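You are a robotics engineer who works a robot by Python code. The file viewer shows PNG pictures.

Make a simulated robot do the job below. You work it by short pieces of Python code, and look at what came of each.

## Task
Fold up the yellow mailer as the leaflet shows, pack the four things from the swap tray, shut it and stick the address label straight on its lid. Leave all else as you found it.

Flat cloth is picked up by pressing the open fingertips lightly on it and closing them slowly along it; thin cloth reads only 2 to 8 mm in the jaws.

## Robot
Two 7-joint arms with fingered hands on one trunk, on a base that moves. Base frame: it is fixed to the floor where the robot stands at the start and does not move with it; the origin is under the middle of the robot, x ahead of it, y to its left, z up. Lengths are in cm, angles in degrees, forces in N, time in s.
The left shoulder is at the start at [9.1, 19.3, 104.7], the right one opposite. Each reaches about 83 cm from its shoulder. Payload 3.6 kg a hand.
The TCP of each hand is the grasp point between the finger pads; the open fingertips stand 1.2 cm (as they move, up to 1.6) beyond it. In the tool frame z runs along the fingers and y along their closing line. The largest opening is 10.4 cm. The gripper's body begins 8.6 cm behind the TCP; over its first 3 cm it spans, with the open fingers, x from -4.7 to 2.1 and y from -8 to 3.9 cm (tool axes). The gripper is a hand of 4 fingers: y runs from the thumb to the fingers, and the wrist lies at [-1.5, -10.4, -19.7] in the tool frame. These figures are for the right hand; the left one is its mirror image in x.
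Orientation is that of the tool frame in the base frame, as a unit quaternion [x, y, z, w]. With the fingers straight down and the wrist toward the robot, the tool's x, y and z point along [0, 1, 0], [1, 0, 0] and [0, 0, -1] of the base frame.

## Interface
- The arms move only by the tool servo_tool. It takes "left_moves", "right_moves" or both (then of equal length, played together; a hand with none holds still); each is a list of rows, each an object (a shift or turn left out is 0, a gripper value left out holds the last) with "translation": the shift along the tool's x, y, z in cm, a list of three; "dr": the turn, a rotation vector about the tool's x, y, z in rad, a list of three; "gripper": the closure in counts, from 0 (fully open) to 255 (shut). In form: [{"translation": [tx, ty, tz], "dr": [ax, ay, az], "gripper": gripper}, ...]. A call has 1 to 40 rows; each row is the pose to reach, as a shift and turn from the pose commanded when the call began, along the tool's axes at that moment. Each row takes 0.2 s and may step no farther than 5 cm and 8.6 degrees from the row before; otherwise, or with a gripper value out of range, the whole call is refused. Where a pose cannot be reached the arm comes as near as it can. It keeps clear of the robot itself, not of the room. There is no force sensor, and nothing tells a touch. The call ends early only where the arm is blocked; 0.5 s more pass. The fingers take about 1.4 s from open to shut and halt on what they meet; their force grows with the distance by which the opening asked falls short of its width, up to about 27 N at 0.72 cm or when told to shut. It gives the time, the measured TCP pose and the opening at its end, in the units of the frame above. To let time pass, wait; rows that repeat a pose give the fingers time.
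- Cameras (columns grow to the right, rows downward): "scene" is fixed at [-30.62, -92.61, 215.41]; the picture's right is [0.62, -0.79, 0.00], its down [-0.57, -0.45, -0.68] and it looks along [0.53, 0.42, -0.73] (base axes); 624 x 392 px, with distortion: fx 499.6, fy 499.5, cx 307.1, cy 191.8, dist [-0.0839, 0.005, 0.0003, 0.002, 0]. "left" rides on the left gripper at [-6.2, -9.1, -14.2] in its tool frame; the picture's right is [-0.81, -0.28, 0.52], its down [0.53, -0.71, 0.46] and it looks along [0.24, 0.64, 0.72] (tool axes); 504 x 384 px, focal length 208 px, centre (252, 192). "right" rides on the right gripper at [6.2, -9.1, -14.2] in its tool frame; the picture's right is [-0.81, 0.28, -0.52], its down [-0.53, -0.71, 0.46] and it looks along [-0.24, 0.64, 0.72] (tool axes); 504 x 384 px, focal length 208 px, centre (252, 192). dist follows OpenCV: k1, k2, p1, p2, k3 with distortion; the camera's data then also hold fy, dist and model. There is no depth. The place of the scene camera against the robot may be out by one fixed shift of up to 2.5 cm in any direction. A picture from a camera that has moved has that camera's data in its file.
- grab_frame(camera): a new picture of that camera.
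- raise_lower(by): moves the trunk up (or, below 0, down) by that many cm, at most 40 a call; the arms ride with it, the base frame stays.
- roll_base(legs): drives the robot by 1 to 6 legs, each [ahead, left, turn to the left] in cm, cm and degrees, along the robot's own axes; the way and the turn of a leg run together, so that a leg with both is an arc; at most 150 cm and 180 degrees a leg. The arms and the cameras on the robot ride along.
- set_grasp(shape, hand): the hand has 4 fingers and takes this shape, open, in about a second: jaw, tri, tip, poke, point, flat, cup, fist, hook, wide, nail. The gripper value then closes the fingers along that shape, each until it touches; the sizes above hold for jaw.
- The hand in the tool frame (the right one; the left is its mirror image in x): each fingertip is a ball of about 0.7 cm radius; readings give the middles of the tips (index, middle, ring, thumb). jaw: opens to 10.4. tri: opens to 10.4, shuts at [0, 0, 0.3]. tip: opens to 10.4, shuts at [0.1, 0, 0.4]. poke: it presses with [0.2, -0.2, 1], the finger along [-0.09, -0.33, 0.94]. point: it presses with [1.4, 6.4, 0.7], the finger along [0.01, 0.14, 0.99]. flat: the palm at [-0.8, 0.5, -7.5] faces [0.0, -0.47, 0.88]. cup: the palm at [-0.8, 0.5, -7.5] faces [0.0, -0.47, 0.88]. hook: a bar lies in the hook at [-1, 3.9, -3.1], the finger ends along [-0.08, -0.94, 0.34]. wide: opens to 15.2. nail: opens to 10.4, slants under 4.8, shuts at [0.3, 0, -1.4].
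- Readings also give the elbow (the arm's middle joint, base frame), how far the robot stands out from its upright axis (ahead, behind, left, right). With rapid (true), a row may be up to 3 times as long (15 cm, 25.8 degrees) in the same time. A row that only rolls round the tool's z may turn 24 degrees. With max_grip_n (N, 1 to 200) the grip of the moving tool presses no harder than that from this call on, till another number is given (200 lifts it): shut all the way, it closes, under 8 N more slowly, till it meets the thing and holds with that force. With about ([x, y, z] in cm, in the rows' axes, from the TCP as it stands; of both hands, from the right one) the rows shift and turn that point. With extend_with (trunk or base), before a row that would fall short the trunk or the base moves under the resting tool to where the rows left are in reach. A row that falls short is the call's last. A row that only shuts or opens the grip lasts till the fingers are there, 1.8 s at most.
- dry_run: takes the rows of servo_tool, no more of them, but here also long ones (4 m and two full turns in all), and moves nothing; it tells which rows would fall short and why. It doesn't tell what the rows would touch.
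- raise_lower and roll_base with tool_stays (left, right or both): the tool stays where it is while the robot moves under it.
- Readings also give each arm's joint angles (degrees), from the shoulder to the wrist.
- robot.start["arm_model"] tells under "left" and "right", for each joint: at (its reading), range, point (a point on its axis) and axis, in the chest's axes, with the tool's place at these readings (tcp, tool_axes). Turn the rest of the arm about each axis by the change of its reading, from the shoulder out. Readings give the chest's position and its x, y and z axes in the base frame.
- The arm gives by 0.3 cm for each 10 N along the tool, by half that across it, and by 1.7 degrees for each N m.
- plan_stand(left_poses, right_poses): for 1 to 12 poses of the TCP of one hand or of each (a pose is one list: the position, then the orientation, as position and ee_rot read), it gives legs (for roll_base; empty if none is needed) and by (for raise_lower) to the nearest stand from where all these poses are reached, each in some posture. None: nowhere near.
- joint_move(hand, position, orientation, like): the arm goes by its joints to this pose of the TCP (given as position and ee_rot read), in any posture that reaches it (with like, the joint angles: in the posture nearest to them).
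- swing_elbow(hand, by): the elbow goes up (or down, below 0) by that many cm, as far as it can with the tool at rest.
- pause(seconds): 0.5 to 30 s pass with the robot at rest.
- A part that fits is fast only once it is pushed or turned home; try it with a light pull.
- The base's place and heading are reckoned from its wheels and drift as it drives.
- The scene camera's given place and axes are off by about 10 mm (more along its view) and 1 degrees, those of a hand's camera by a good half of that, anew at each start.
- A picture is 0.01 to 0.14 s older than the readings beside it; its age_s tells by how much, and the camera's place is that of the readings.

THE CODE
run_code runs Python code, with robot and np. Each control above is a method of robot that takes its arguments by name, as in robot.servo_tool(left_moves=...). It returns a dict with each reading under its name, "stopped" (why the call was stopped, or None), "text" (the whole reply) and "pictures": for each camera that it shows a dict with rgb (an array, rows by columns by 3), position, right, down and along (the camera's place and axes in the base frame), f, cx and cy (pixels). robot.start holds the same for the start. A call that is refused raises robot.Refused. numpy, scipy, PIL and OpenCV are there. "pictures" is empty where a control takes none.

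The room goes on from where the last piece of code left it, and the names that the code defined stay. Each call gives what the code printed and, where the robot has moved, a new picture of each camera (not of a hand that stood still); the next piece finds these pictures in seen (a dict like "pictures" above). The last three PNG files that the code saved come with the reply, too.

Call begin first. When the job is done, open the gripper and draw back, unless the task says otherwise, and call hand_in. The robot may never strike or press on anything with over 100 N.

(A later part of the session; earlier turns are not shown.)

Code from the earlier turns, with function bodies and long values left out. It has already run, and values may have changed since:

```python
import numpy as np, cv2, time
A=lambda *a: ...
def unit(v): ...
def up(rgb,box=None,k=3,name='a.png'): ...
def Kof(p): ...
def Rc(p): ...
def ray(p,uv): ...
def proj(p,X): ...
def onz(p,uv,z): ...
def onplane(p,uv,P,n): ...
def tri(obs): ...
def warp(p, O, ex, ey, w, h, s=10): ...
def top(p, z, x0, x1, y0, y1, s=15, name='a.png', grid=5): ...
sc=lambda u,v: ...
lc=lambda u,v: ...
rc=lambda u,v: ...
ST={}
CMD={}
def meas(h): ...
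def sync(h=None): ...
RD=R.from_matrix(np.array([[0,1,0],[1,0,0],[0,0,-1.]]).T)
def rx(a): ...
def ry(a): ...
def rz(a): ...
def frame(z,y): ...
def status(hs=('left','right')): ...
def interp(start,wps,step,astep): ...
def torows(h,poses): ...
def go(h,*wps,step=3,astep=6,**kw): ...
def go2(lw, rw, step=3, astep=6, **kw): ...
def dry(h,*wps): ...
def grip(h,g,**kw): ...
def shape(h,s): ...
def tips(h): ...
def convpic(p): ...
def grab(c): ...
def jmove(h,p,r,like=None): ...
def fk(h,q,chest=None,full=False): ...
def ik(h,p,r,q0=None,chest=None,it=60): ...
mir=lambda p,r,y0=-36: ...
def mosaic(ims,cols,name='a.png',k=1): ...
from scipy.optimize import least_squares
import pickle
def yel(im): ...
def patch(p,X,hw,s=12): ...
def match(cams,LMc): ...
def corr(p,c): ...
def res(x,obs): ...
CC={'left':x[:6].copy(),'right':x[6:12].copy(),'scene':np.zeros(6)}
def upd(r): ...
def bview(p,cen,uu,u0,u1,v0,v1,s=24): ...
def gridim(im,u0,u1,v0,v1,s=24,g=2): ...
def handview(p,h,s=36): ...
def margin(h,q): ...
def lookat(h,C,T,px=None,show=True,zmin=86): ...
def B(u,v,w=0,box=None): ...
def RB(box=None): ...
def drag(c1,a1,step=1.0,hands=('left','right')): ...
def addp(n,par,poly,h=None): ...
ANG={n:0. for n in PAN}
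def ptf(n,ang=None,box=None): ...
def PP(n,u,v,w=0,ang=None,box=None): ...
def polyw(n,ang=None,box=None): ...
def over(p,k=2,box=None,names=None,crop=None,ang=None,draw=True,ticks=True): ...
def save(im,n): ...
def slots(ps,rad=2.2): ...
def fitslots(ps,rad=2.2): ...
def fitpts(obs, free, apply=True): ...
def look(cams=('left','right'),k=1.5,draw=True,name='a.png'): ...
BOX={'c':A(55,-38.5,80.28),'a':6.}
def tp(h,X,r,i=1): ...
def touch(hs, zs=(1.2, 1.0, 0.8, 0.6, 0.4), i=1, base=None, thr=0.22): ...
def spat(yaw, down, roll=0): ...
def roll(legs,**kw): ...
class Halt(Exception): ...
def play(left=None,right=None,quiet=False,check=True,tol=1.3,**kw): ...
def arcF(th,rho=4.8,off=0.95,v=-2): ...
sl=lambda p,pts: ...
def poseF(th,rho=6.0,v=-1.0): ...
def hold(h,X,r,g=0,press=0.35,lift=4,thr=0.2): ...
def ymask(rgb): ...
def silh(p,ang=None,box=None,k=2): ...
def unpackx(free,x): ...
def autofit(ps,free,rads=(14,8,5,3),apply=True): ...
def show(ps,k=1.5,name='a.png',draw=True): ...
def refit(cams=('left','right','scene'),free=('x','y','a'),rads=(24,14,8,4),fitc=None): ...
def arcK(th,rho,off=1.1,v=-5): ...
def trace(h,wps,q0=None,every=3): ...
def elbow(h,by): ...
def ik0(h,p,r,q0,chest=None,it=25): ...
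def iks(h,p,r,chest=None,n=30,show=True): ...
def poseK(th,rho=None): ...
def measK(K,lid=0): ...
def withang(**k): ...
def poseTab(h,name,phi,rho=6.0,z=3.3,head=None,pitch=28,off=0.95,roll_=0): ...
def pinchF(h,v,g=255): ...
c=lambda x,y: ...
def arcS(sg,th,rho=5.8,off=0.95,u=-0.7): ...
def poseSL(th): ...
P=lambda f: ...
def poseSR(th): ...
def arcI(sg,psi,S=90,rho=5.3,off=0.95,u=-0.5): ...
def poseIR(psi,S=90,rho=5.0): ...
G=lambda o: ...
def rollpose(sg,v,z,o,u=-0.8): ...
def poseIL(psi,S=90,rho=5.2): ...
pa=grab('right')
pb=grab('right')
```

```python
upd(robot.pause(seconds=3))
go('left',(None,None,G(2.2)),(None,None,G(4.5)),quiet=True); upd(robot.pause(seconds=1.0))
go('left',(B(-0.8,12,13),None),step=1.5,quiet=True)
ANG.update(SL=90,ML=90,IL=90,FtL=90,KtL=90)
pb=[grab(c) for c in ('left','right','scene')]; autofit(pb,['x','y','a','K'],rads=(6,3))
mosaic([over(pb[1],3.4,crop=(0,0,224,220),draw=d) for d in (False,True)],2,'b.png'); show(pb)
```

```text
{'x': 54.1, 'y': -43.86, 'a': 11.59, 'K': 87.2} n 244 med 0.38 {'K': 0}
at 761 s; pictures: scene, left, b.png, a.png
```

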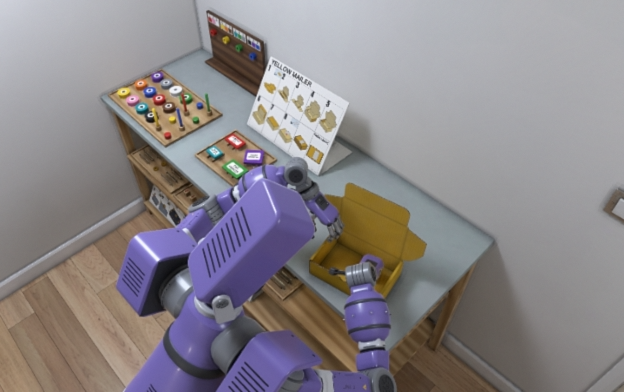

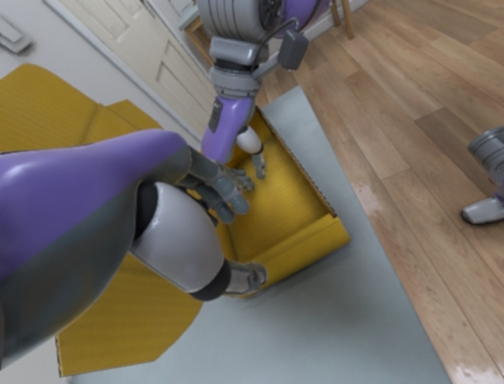

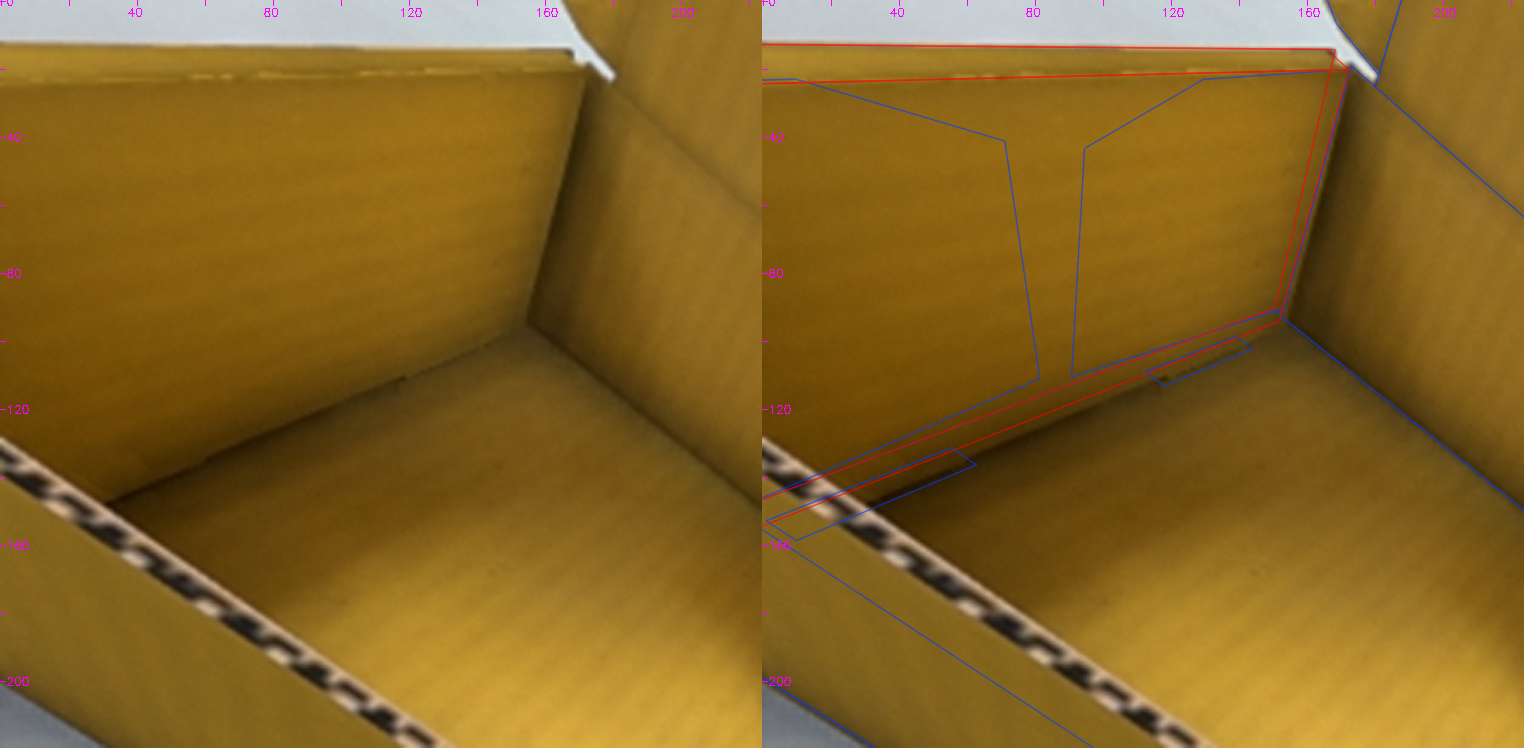

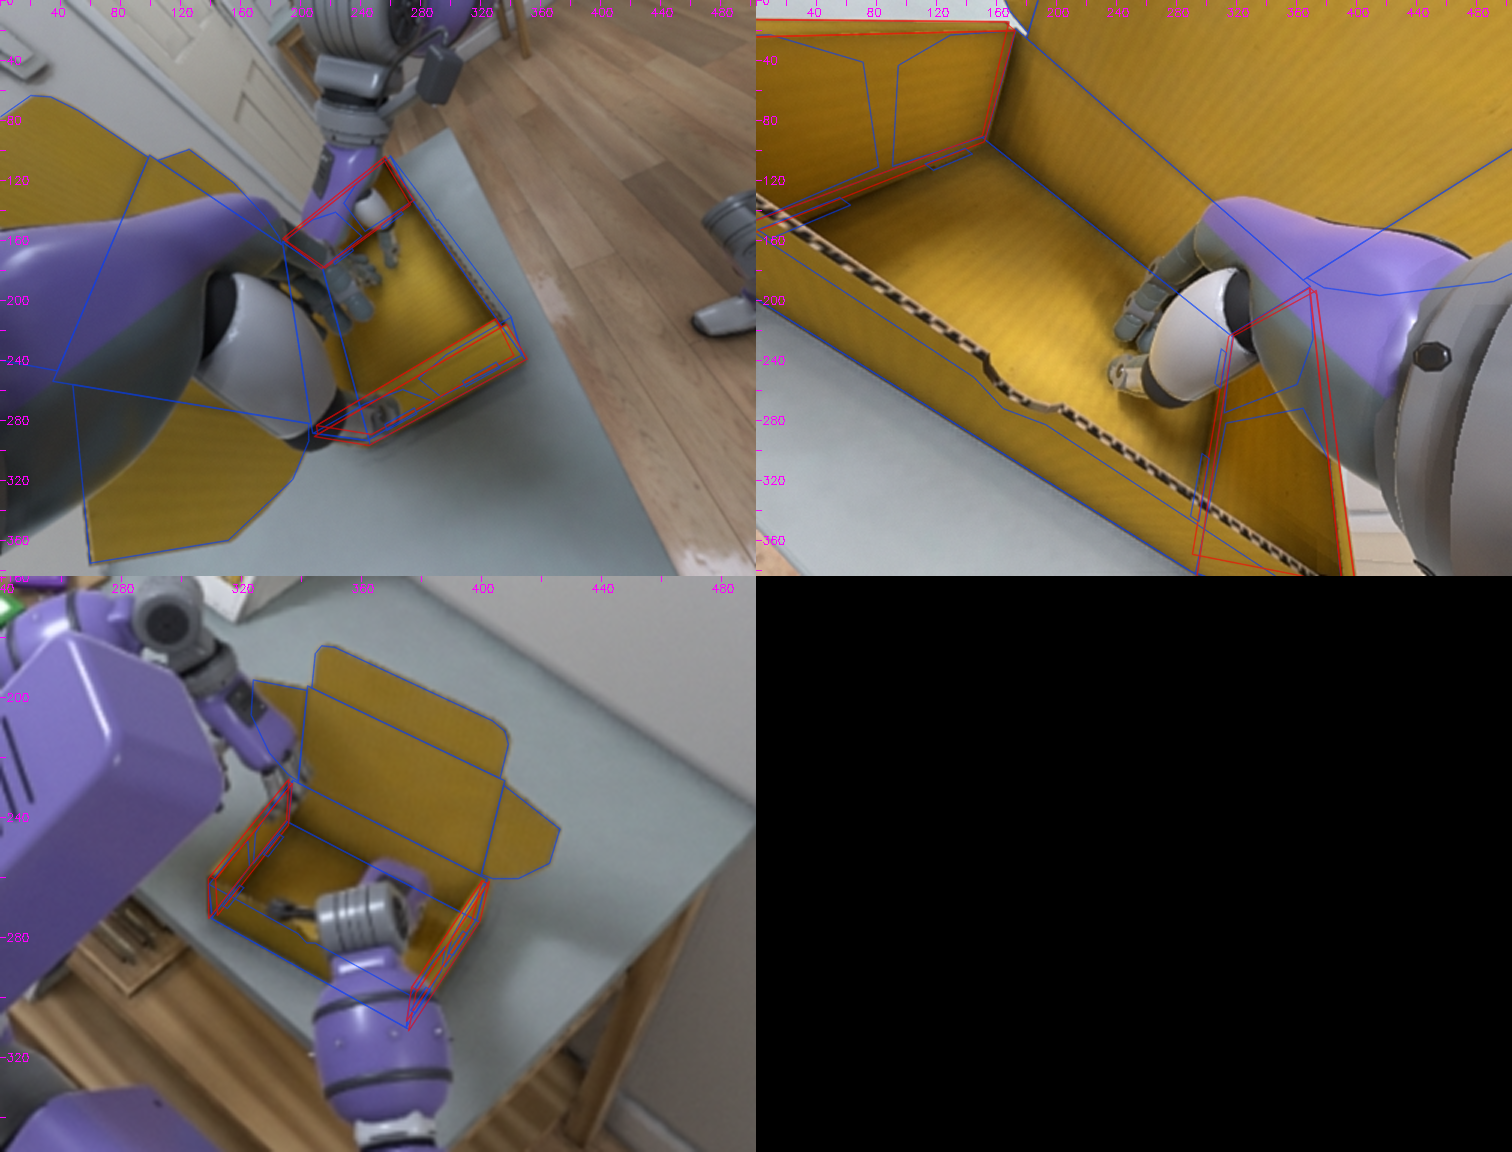

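```python
ANG['F']=89
go2([(CMD['left'][0]+A(0,0,4),None),(A(46,-20,106),rz(-15)*RD,0)],[(CMD['right'][0]+A(0,0,12),None),(A(40,-62,104),rz(15)*RD,232)],quiet=True)
ps=refit(free=('x','y','a','K'),rads=(6,3))
pickle.dump((BOX,ANG,CC),open('state.pkl','wb'))
roll([[0,45,0]])
go('left',(A(55,32,104),RD))
T1=grab('left'); S1=grab('scene')
top(T1,82.5,42,90,-8,45,24,'a.png',grid=2)
```

```text
{'x': 54.18, 'y': -43.72, 'a': 11.77, 'K': 87.98} n 437 med 0.44 {'K': 6}
base [-2.62, 1.66, -6.8] None
left pos [ 55.04  31.73 104.  ] err [ 0.04 -0.27  0.  ] roterr [ 0.08  0.09 -0.02] w 9.64 q [93.0, 52.1, -34.5, 99.4, 56.7, -93.2, 27.9]
t 772.8 stopped None
at 773 s; pictures: scene, right, left, a.png
```

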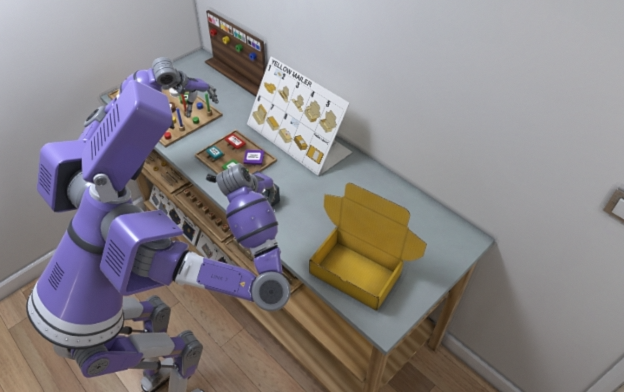

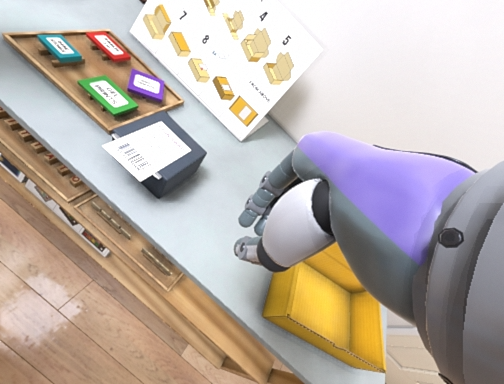

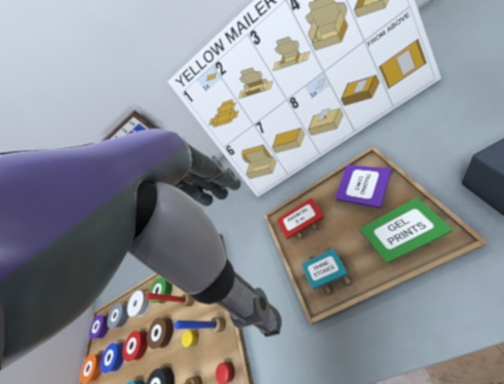

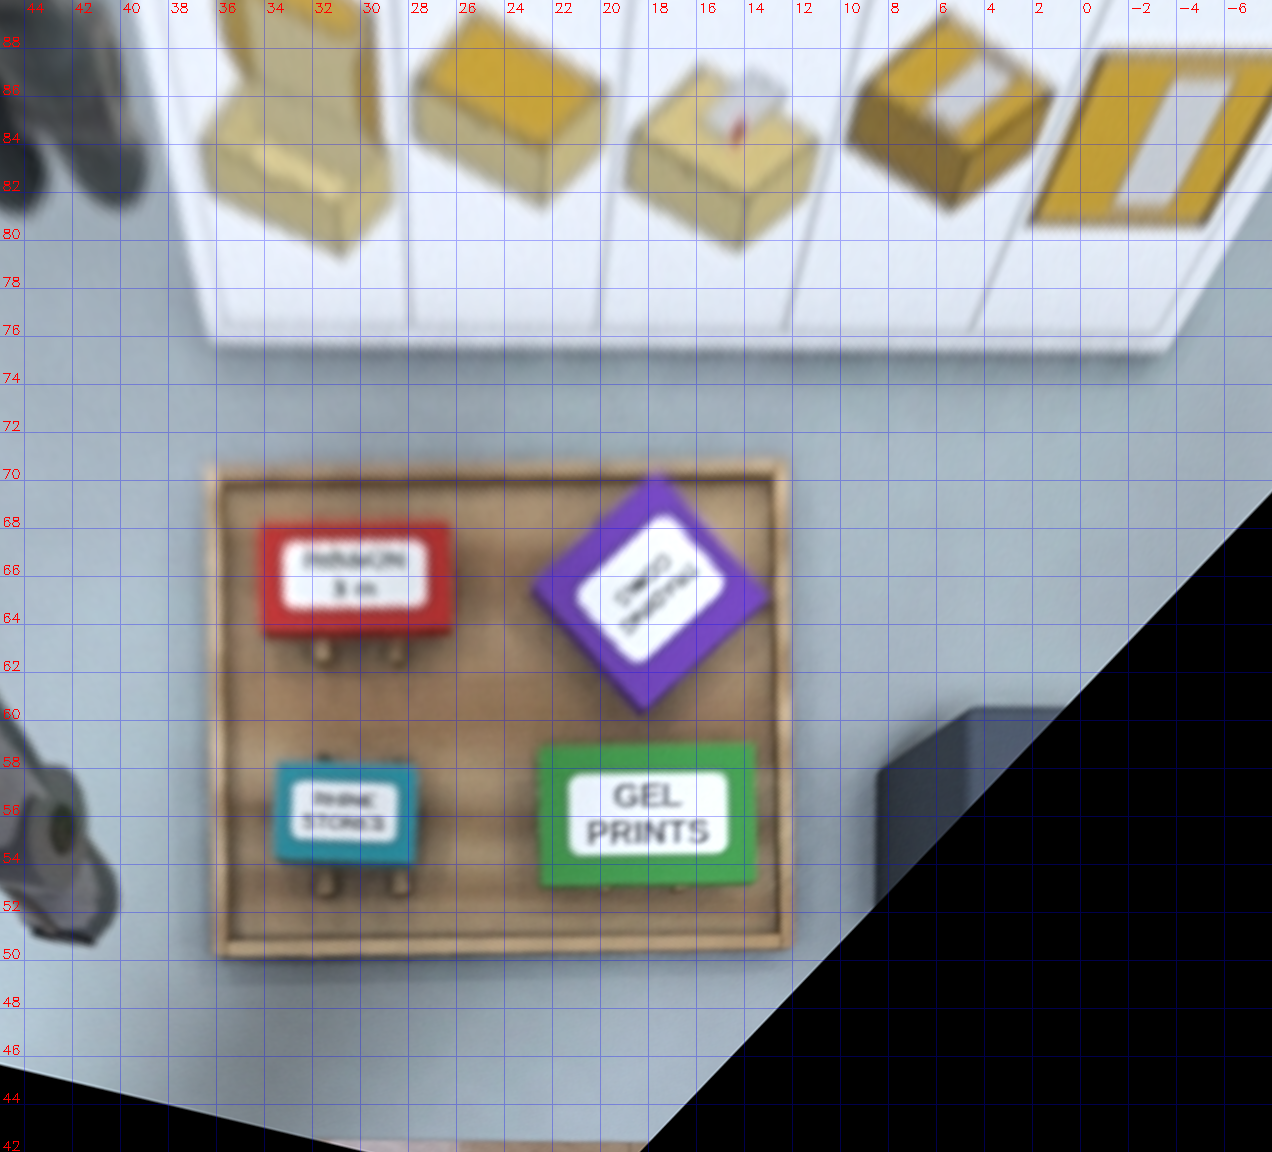

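```python
status()
print(BOX, ANG)
```

```text
left pos [ 55.04  31.73 104.  ] err [ 0.04 -0.27  0.  ] roterr [ 0.08  0.09 -0.02] w 9.64 q [93.0, 52.1, -34.5, 99.4, 56.7, -93.2, 27.9]
right pos [ 39.64 -16.46 104.09] err [0.02 0.02 0.01] roterr [0. 0. 0.] w 0.95 q [88.1, 57.2, -31.2, 137.4, 69.9, -100.9, 47.8]
t 772.8 stopped None
{'c': array([ 54.18, -43.72,  80.28]), 'a': np.float64(11.765143223493368)} {'base': 0.0, 'F': 89, 'K': np.float64(87.9776811789222), 'lid': np.float64(-0.028474737552023302), 'tuck': 0, 'FtL': 90, 'KtL': 90, 'EL': 0.0, 'SL': 90, 'ML': 90, 'IL': 90, 'slotLa': 0.0, 'slotLb': 0.0, 'FtR': 90, 'KtR': 90, 'ER': 0.0, 'SR': 90, 'MR': 90, 'IR': 90, 'slotRa': 0.0, 'slotRb': 0.0}
at 773 s; pictures: none, as the robot has not moved
```

```python
pl=grab('left'); ps=grab('scene')
up(pl['rgb'],None,2,'a.png'); up(ps['rgb'],None,2,'b.png')
print(pl.keys(), pl['position'], pl['along'])
```

```text
dict_keys(['position', 'right', 'down', 'along', 'f', 'cx', 'cy', 'age_s', 'rgb', 'tcp', 'cam', 'hands']) [ 46.5   25.08 117.32] [ 0.65  0.25 -0.72]
at 776 s; pictures: a.png, b.png
```

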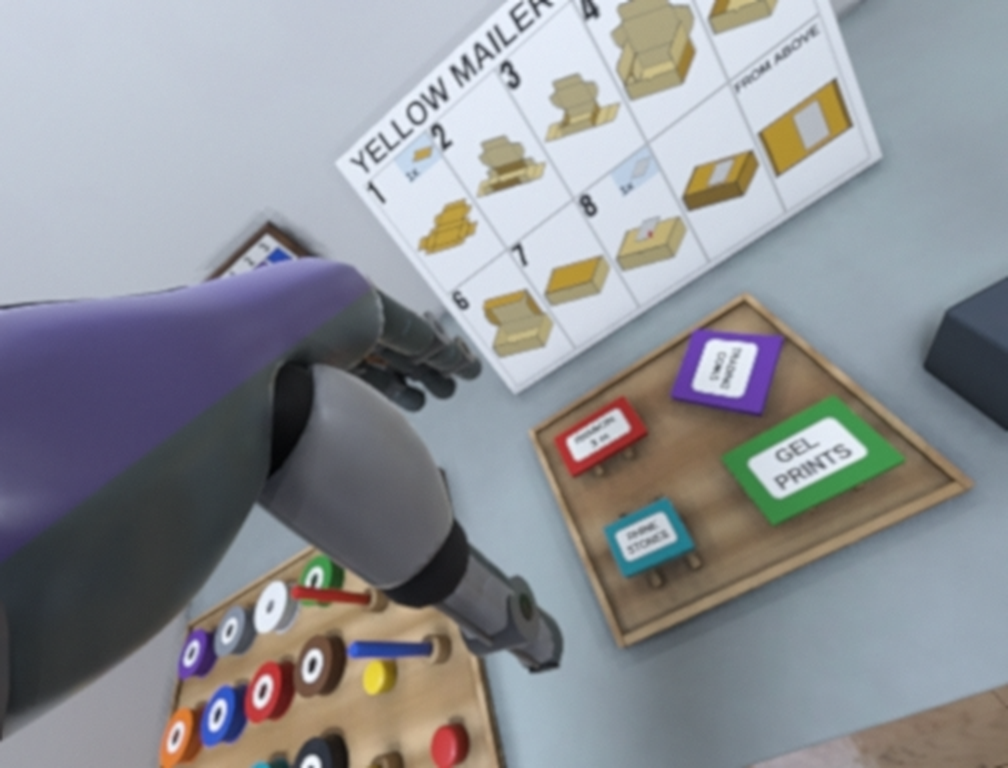

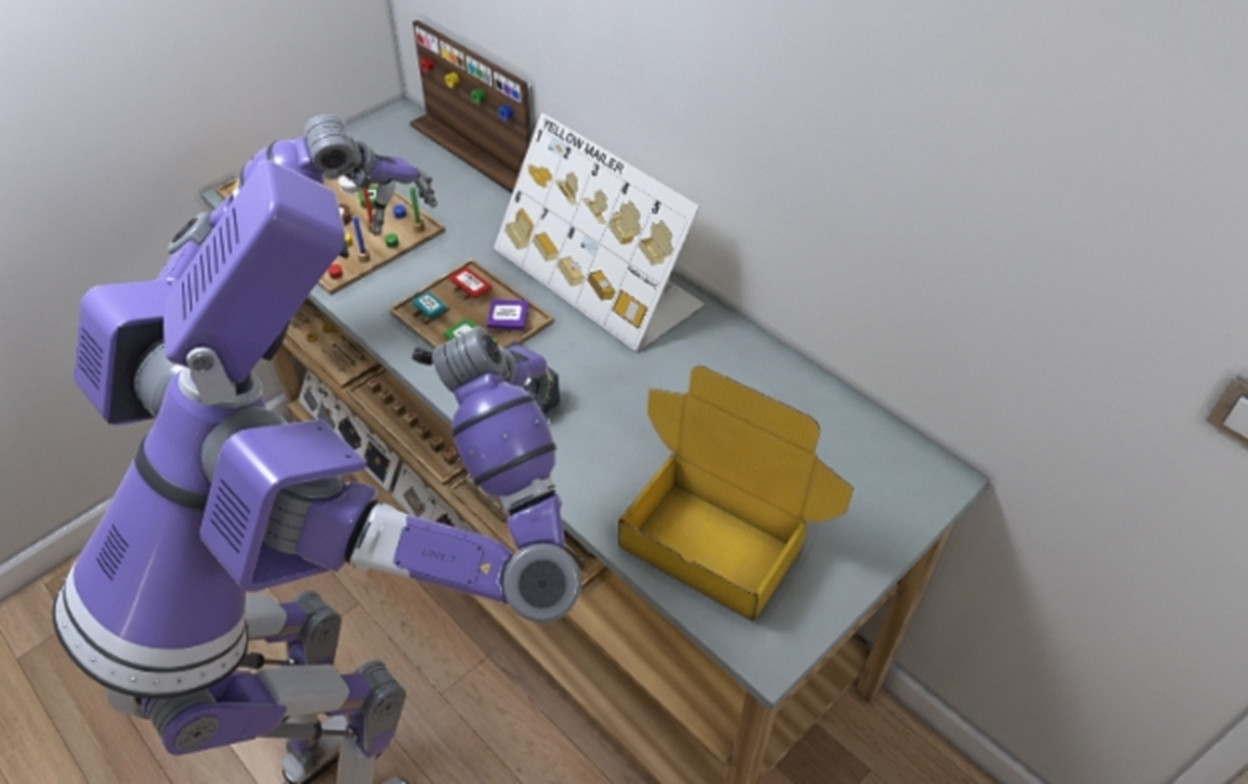

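```python
T1=pl
go('left',((56,33,92),RD,0),quiet=True); robot.pause(seconds=0.5); T2=grab('left')
go('left',((47,31,90),RD,0),quiet=True); robot.pause(seconds=0.5); T3=grab('left')
status(('left',))
up(T2['rgb'],None,2.5,'a.png'); up(T3['rgb'],None,2.5,'b.png')
```

```text
left pos [46.7  30.88 90.07] err [-0.3  -0.12  0.07] roterr [-0.08 -0.09  0.07] w 9.64 q [62.5, 67.5, -32.9, 121.1, 50.0, -73.4, 42.9]
t 781.7 stopped None
at 783 s; pictures: scene, left, a.png, b.png
```

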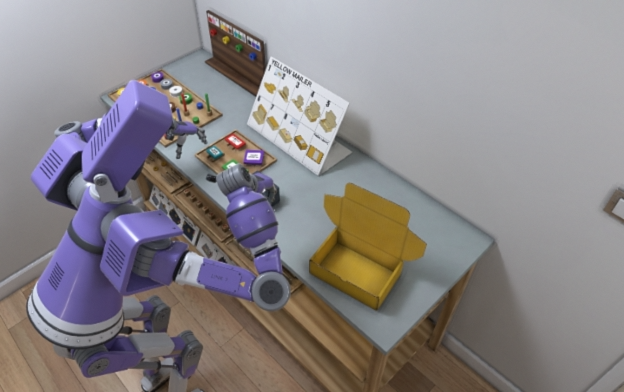

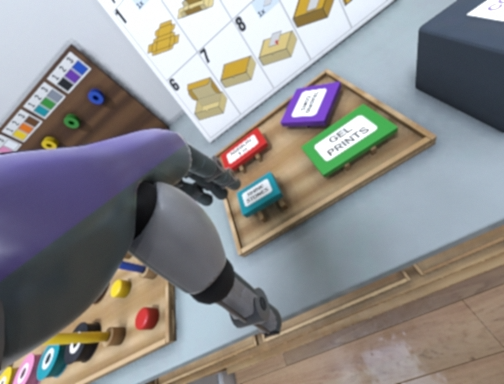

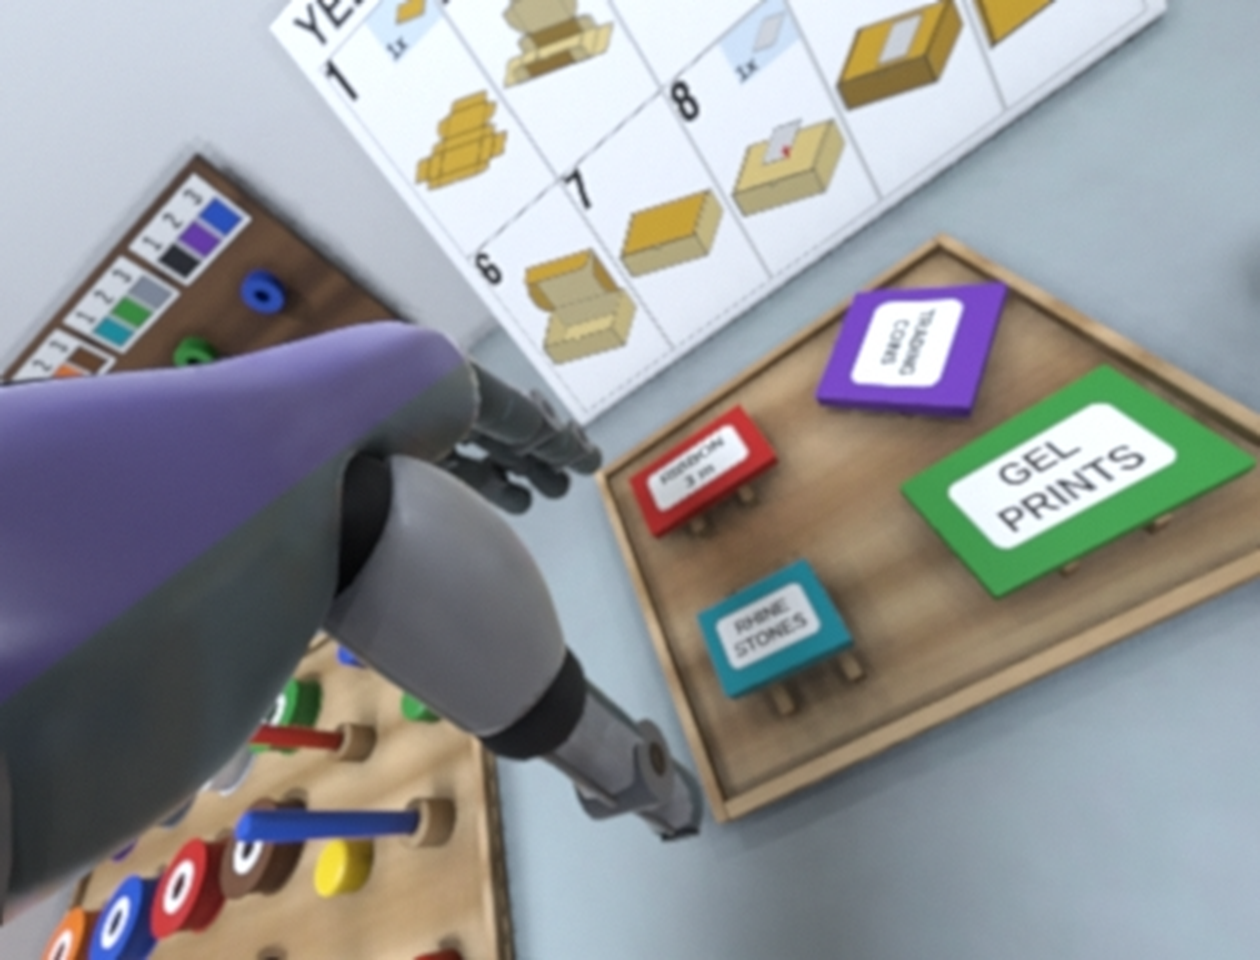

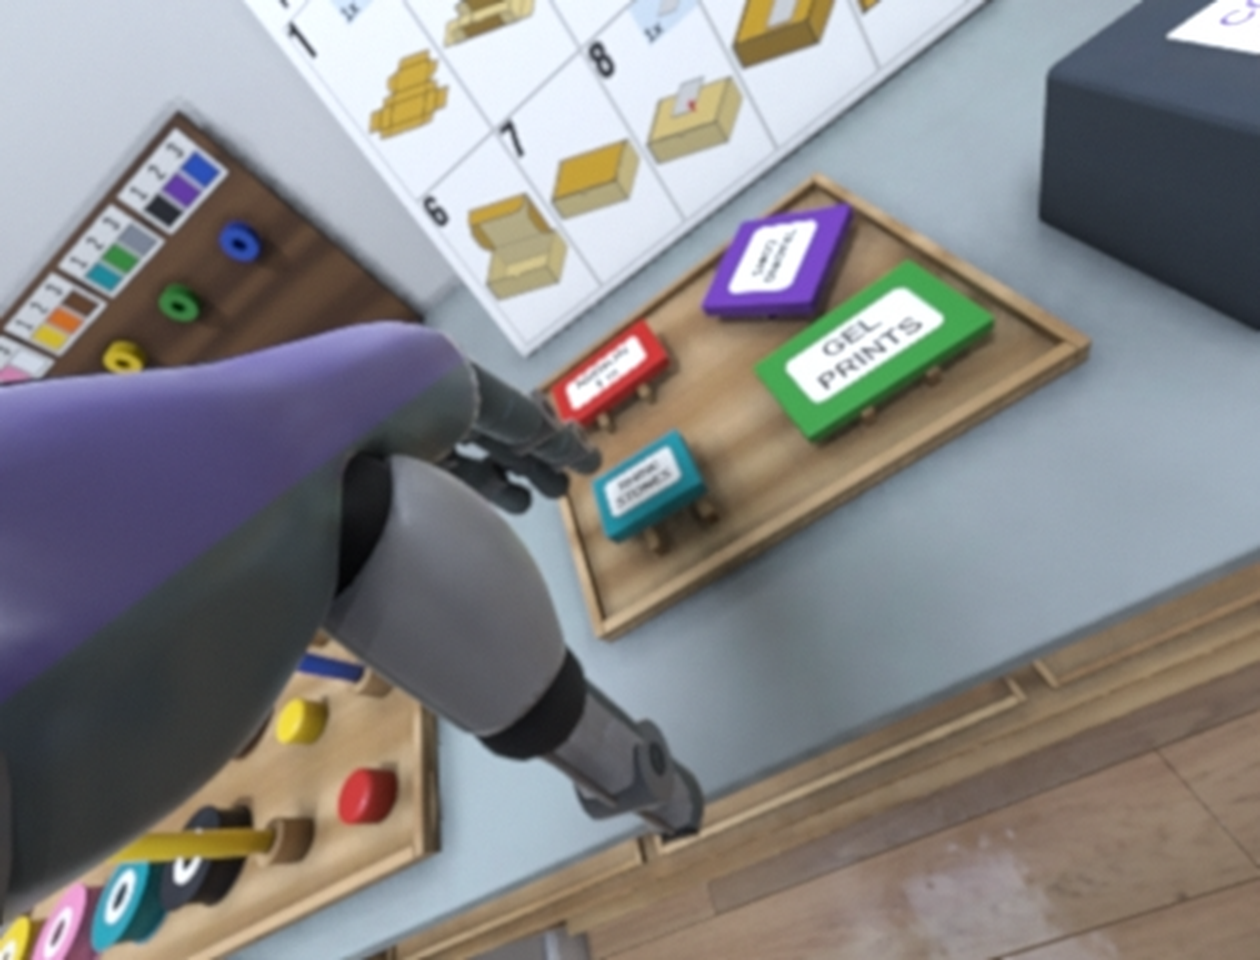

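```python
def px(p,k): return ((p[0]+0.5)/k-0.5,(p[1]+0.5)/k-0.5)
C={'green':[[(723,459),(836,396),(906,456),(775,523)],[(901,489),(1108,365),(1258,462),(998,595)],[(755,365),(909,261),(993,314),(812,435)]],
'purple':[[(696,329),(784,335),(765,407),(671,395)],[(856,292),(1006,283),(971,404),(817,397)],[(739,225),(848,204),(807,305),(703,306)]],
'teal':[[(605,527),(669,497),(692,539),(624,573)],[(697,614),(806,561),(849,632),(728,690)],[(593,480),(678,431),(703,478),(611,531)]],
'red':[[(555,438),(623,396),(646,428),(573,471)],[(630,477),(739,407),(775,452),(657,526)],[(551,385),(644,320),(667,350),(570,418)]]}
for n,(a,b,c) in C.items():
    print(n)
    for i in range(4): print('  ',tri([(T1,px(a[i],2)),(T2,px(b[i],2.5)),(T3,px(c[i],2.5))]))
print('rim',tri([(T1,px((748,293),2)),(T2,px((941,235),2.5)),(T3,px((818,174),2.5))]),tri([(T1,px((620,646),2)),(T2,px((723,821),2.5)),(T3,px((604,636),2.5))]))
up(T3['rgb'],(200,70,420,260),6,'a.png')
```

```text
green
   (array([58.48, 22.56, 82.78]), [0.09, 0.24, 0.16])
   (array([58.83, 13.59, 82.41]), [0.08, 0.11, 0.05])
   (array([53.27, 13.48, 82.46]), [0.18, 0.29, 0.11])
   (array([53.11, 22.32, 82.26]), [0.13, 0.23, 0.11])
purple
   (array([70.13, 17.75, 82.61]), [0.23, 0.08, 0.17])
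   (array([65.05, 13.04, 82.6 ]), [0.19, 0.19, 0.12])
   (array([60.72, 17.98, 82.12]), [0.41, 0.16, 0.33])
   (array([65.63, 22.8 , 82.42]), [0.09, 0.19, 0.11])
teal
   (array([57.92, 33.24, 83.12]), [0.16, 0.21, 0.05])
   (array([57.84, 27.67, 82.61]), [0.21, 0.22, 0.04])
   (array([54.41, 27.75, 82.31]), [0.18, 0.23, 0.06])
   (array([54.31, 33.35, 82.89]), [0.07, 0.19, 0.14])
red
   (array([67.52, 33.92, 83.25]), [0.1, 0.13, 0.04])
   (array([68.04, 26.39, 82.53]), [0.1, 0.22, 0.12])
   (array([63.96, 26.13, 82.61]), [0.09, 0.24, 0.17])
   (array([63.69, 33.58, 83.  ]), [0.09, 0.19, 0.17])
rim (array([71.59, 11.78, 81.05]), [0.13, 0.16, 0.07]) (array([50.34, 36.46, 80.84]), [0.1, 0.18, 0.13])
at 783 s; pictures: a.png
```

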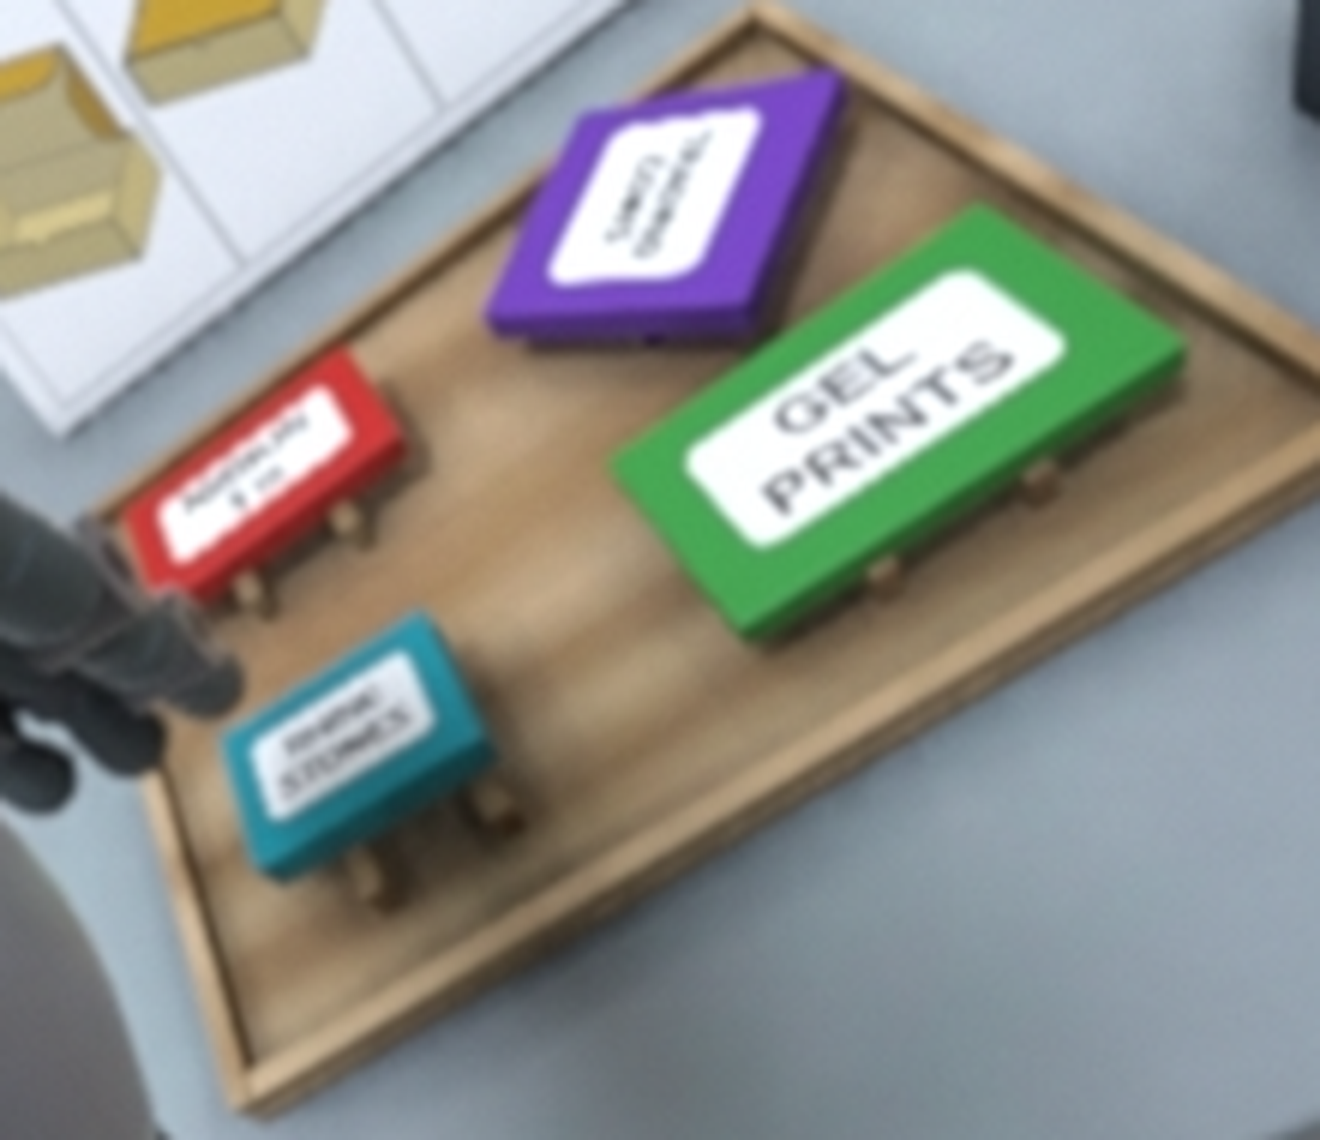

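```python
import cv2
from scipy.spatial import ConvexHull
HUE={'green':(62,14),'purple':(132,12),'teal':(95,9),'red':(178,7)}
def slab(x):
    cx,cy,a,Lx,Ly,zt,th=x
    return np.array([A(cx,cy,0)+rz(a).apply((sx*Lx/2,sy*Ly/2,0))+A(0,0,z) for z in (zt,zt-th) for sx,sy in ((1,1),(1,-1),(-1,-1),(-1,1))])
def cmask(p,n,x,K=4):
    im=cv2.resize(np.asarray(p['rgb'],np.uint8),None,fx=K,fy=K,interpolation=cv2.INTER_CUBIC)
    hsv=cv2.cvtColor(im,cv2.COLOR_RGB2HSV).astype(int); h0,dh=HUE[n]
    d=np.abs((hsv[...,0]-h0+90)%180-90); m=((d<dh+(8 if n!='red' else 0))&(hsv[...,1]>105)&(hsv[...,2]>45)).astype(np.uint8)
    y=A(x).copy(); y[3]+=2.5;y[4]+=2.5;y[5]+=0.5;y[6]+=1.2
    q=((proj(p,slab(y))+0.5)*K).astype(np.int32); roi=np.zeros_like(m); cv2.fillConvexPoly(roi,cv2.convexHull(q),1)
    m=cv2.morphologyEx(m*roi,cv2.MORPH_OPEN,np.ones((5,5),np.uint8))
    cs,_=cv2.findContours(m,cv2.RETR_EXTERNAL,cv2.CHAIN_APPROX_NONE); c=max(cs,key=cv2.contourArea)[:,0,:]
    return (c[::4]+0.5)/K-0.5
def hulld(q,pts):
    h=ConvexHull(q); return (pts@h.equations[:,:2].T+h.equations[:,2]).max(1)
def fitslab(n,x0,ps,free=range(7),w=0.3):
    x0=A(x0); free=list(free); cs=[cmask(p,n,x0) for p in ps]
    def f(z):
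        x=x0.copy(); x[free]=z
        return np.r_[np.concatenate([hulld(proj(p,slab(x)),c) for p,c in zip(ps,cs)]),(z-x0[free])*w]
    so=least_squares(f,x0[free],loss='cauchy',f_scale=0.7); x=x0.copy(); x[free]=so.x
    print(n,x.round(2),'med',np.median(np.abs(so.fun)).round(2)); return x
IT={'green':(55.9,18,1,5.5,8.9,82.5,1),'purple':(65.4,17.9,-46,6.8,6.8,82.5,1),'teal':(56.1,30.5,0,3.5,5.6,82.7,1),'red':(65.8,30,2,4,7.5,82.8,1)}
for n in IT: IT[n]=fitslab(n,IT[n],[T1,T2,T3])
def drawslabs(p,k=3,names=None):
    im=cv2.resize(np.asarray(p['rgb'],np.uint8),None,fx=k,fy=k,interpolation=cv2.INTER_CUBIC)
    for n in names or IT:
        q=(proj(p,slab(IT[n]))+0.5)*k
        if not np.isfinite(q).all(): continue
        for i,j in [(0,1),(1,2),(2,3),(3,0),(4,5),(5,6),(6,7),(7,4),(0,4),(1,5),(2,6),(3,7)]: cv2.line(im,tuple(q[i].astype(int)),tuple(q[j].astype(int)),(0,0,0),1)
    return im
up(drawslabs(T3,5)[300:1350,1000:2250],None,1,'a.png')
print('dispenser',onz(T3,px((1040,216),2.5),80.05))
```

```text
green [55.9  18.13  0.72  5.73  8.72 82.54  0.59] med 0.54
purple [ 65.19  18.07 -48.13   7.02   6.88  82.66   0.75] med 0.29
teal [55.91 30.69 -2.32  3.88  5.6  82.86  0.79] med 0.45
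red [65.78 30.25  0.64  4.05  7.81 82.94  1.24] med 0.44
dispenser [58.68  7.13 80.05]
at 783 s; pictures: a.png
```

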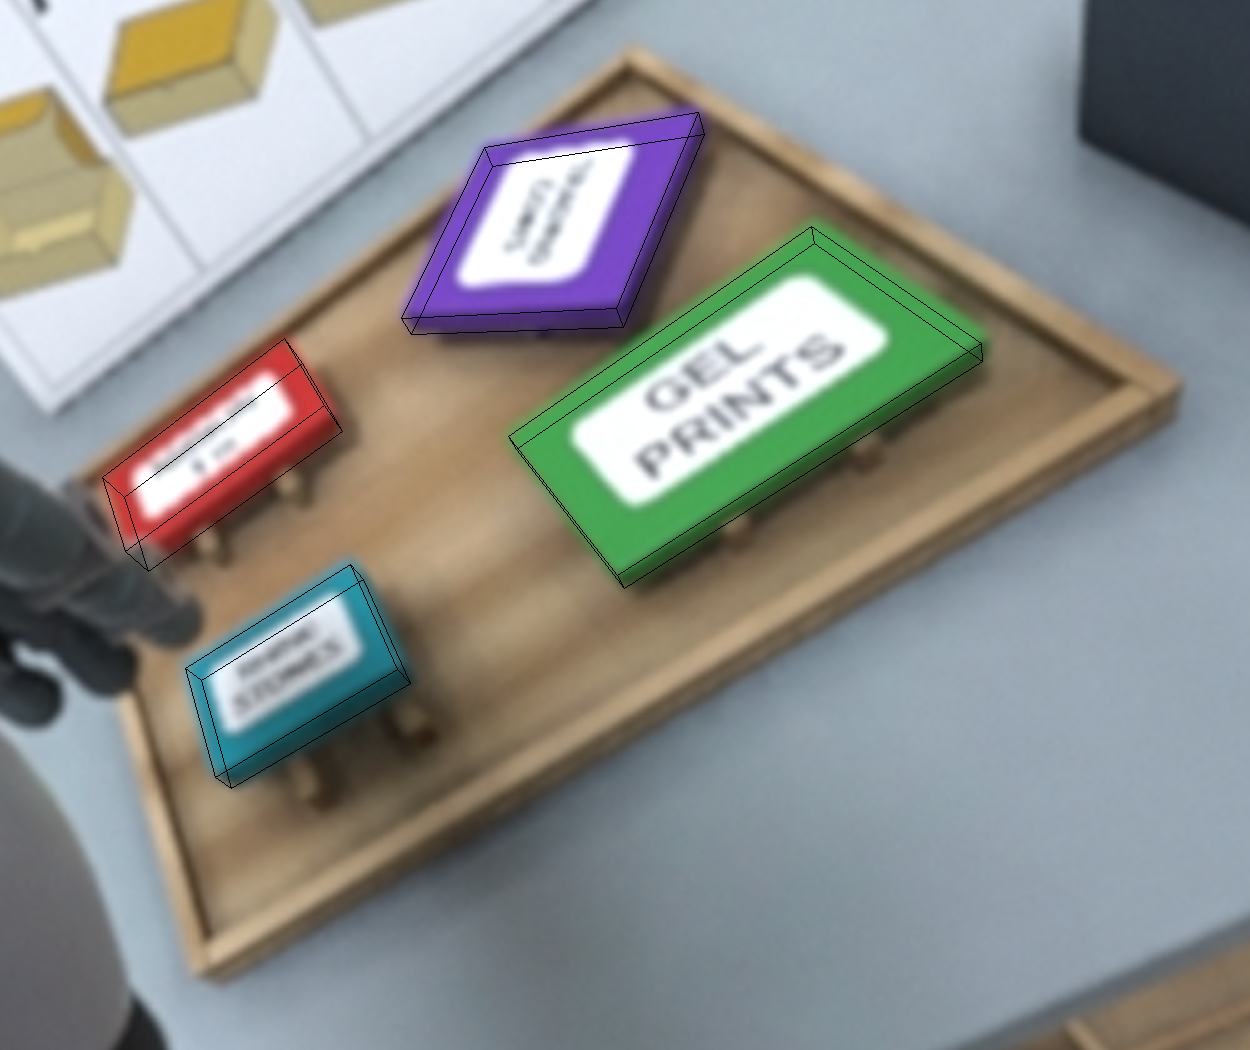

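```python
x=IT['purple']; rP=rz(x[2])*RD
go('left',((52,27,94),RD),((x[0],x[1],92),rP,G(8.8)),((x[0],x[1],86),rP))
upd(robot.pause(seconds=0.5)); print(ST['left_fingertips']); print(tips('left'))
T4=grab('left'); up(drawslabs(T4,2.5),None,1,'a.png')
fitslab('purple',IT['purple'],[T4],free=(0,1,2))
```

```text
left pos [65.33 18.01 86.03] err [ 0.14 -0.06  0.03] roterr [-0.21 -0.1  -0.01] w 8.9 q [92.1, 23.6, -42.6, 51.9, 69.8, -68.2, -36.8]
t 788.0 stopped None
[[-0.6, 5.16, 0.43], [1.1, 5.11, 0.4], [2.76, 5.19, 0.05], [-0.01, -5.25, 0.35]]
[[68.31 13.79 85.63]
 [69.54 14.96 85.66]
 [70.83 16.02 86.01]
 [61.79 21.92 85.67]]
purple [ 65.2   18.06 -48.02   7.02   6.88  82.66   0.75] med 0.86
at 789 s; pictures: scene, left, a.png
```

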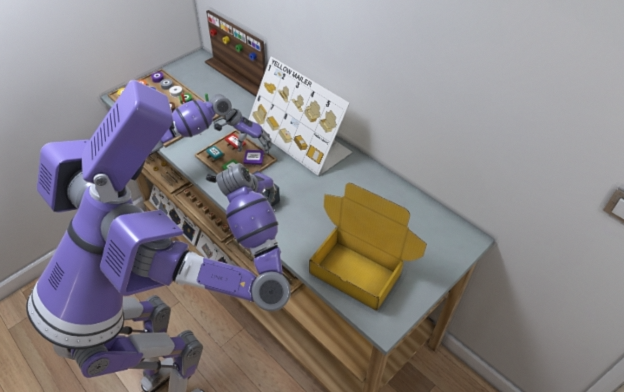

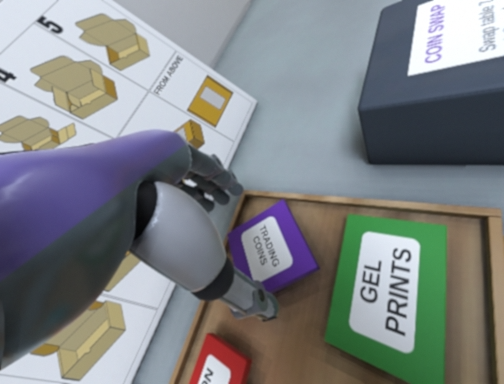

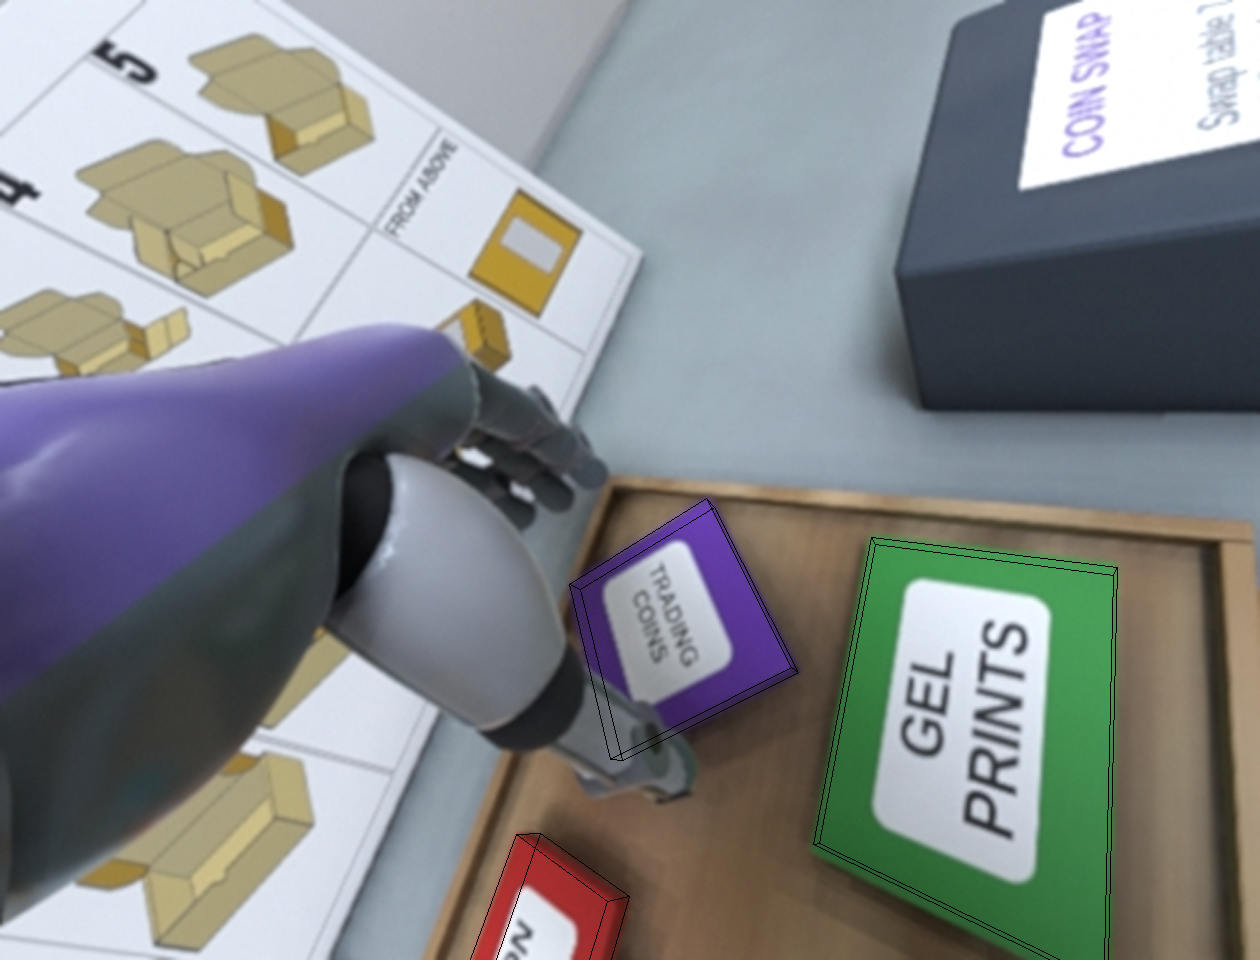

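```python
go('left',((x[0]-0.1,x[1]+0.05,82.45),rP),step=1)
print(tips('left'))
grip('left',255,max_grip_n=10); upd(robot.pause(seconds=0.5)); print(ST['left_fingertips']); status(('left',))
T5=grab('left')
go('left',(CMD['left'][0]+A(0,0,3),None),step=0.8)
T6=grab('left')
mosaic([T5['rgb'][120:384,130:440],T6['rgb'][120:384,130:440]],2,'a.png',k=2.4)
```

```text
left pos [65.05 17.95 82.52] err [-0.03 -0.17  0.07] roterr [-0.21 -0.1   0.13] w 8.9 q [89.2, 22.5, -42.4, 49.6, 69.4, -64.7, -39.4]
t 789.9 stopped None
[[68.06 13.72 82.11]
 [69.29 14.89 82.14]
 [70.58 15.94 82.49]
 [61.53 21.85 82.15]]
left pos [65.02 17.99 82.56] err [-0.07 -0.13  0.11] roterr [-0.21 -0.1   0.13] w 6.55 q [89.2, 22.6, -42.4, 49.8, 69.4, -64.8, -39.2]
t 791.6 stopped None
[[-0.57, 3.69, 0.44], [1.07, 3.78, 0.42], [2.73, 3.79, 0.02], [-0.02, -4.34, 0.32]]
left pos [65.02 17.98 82.56] err [-0.07 -0.14  0.11] roterr [-0.21 -0.1   0.13] w 6.55 q [89.2, 22.6, -42.4, 49.8, 69.4, -64.8, -39.2]
t 792.1 stopped None
left pos [65.12 17.98 85.37] err [ 0.03 -0.14 -0.08] roterr [-0.21 -0.1   0.13] w 6.55 q [91.7, 24.3, -44.5, 52.6, 71.1, -66.8, -36.2]
t 793.3 stopped None
at 793 s; pictures: scene, left, a.png
```

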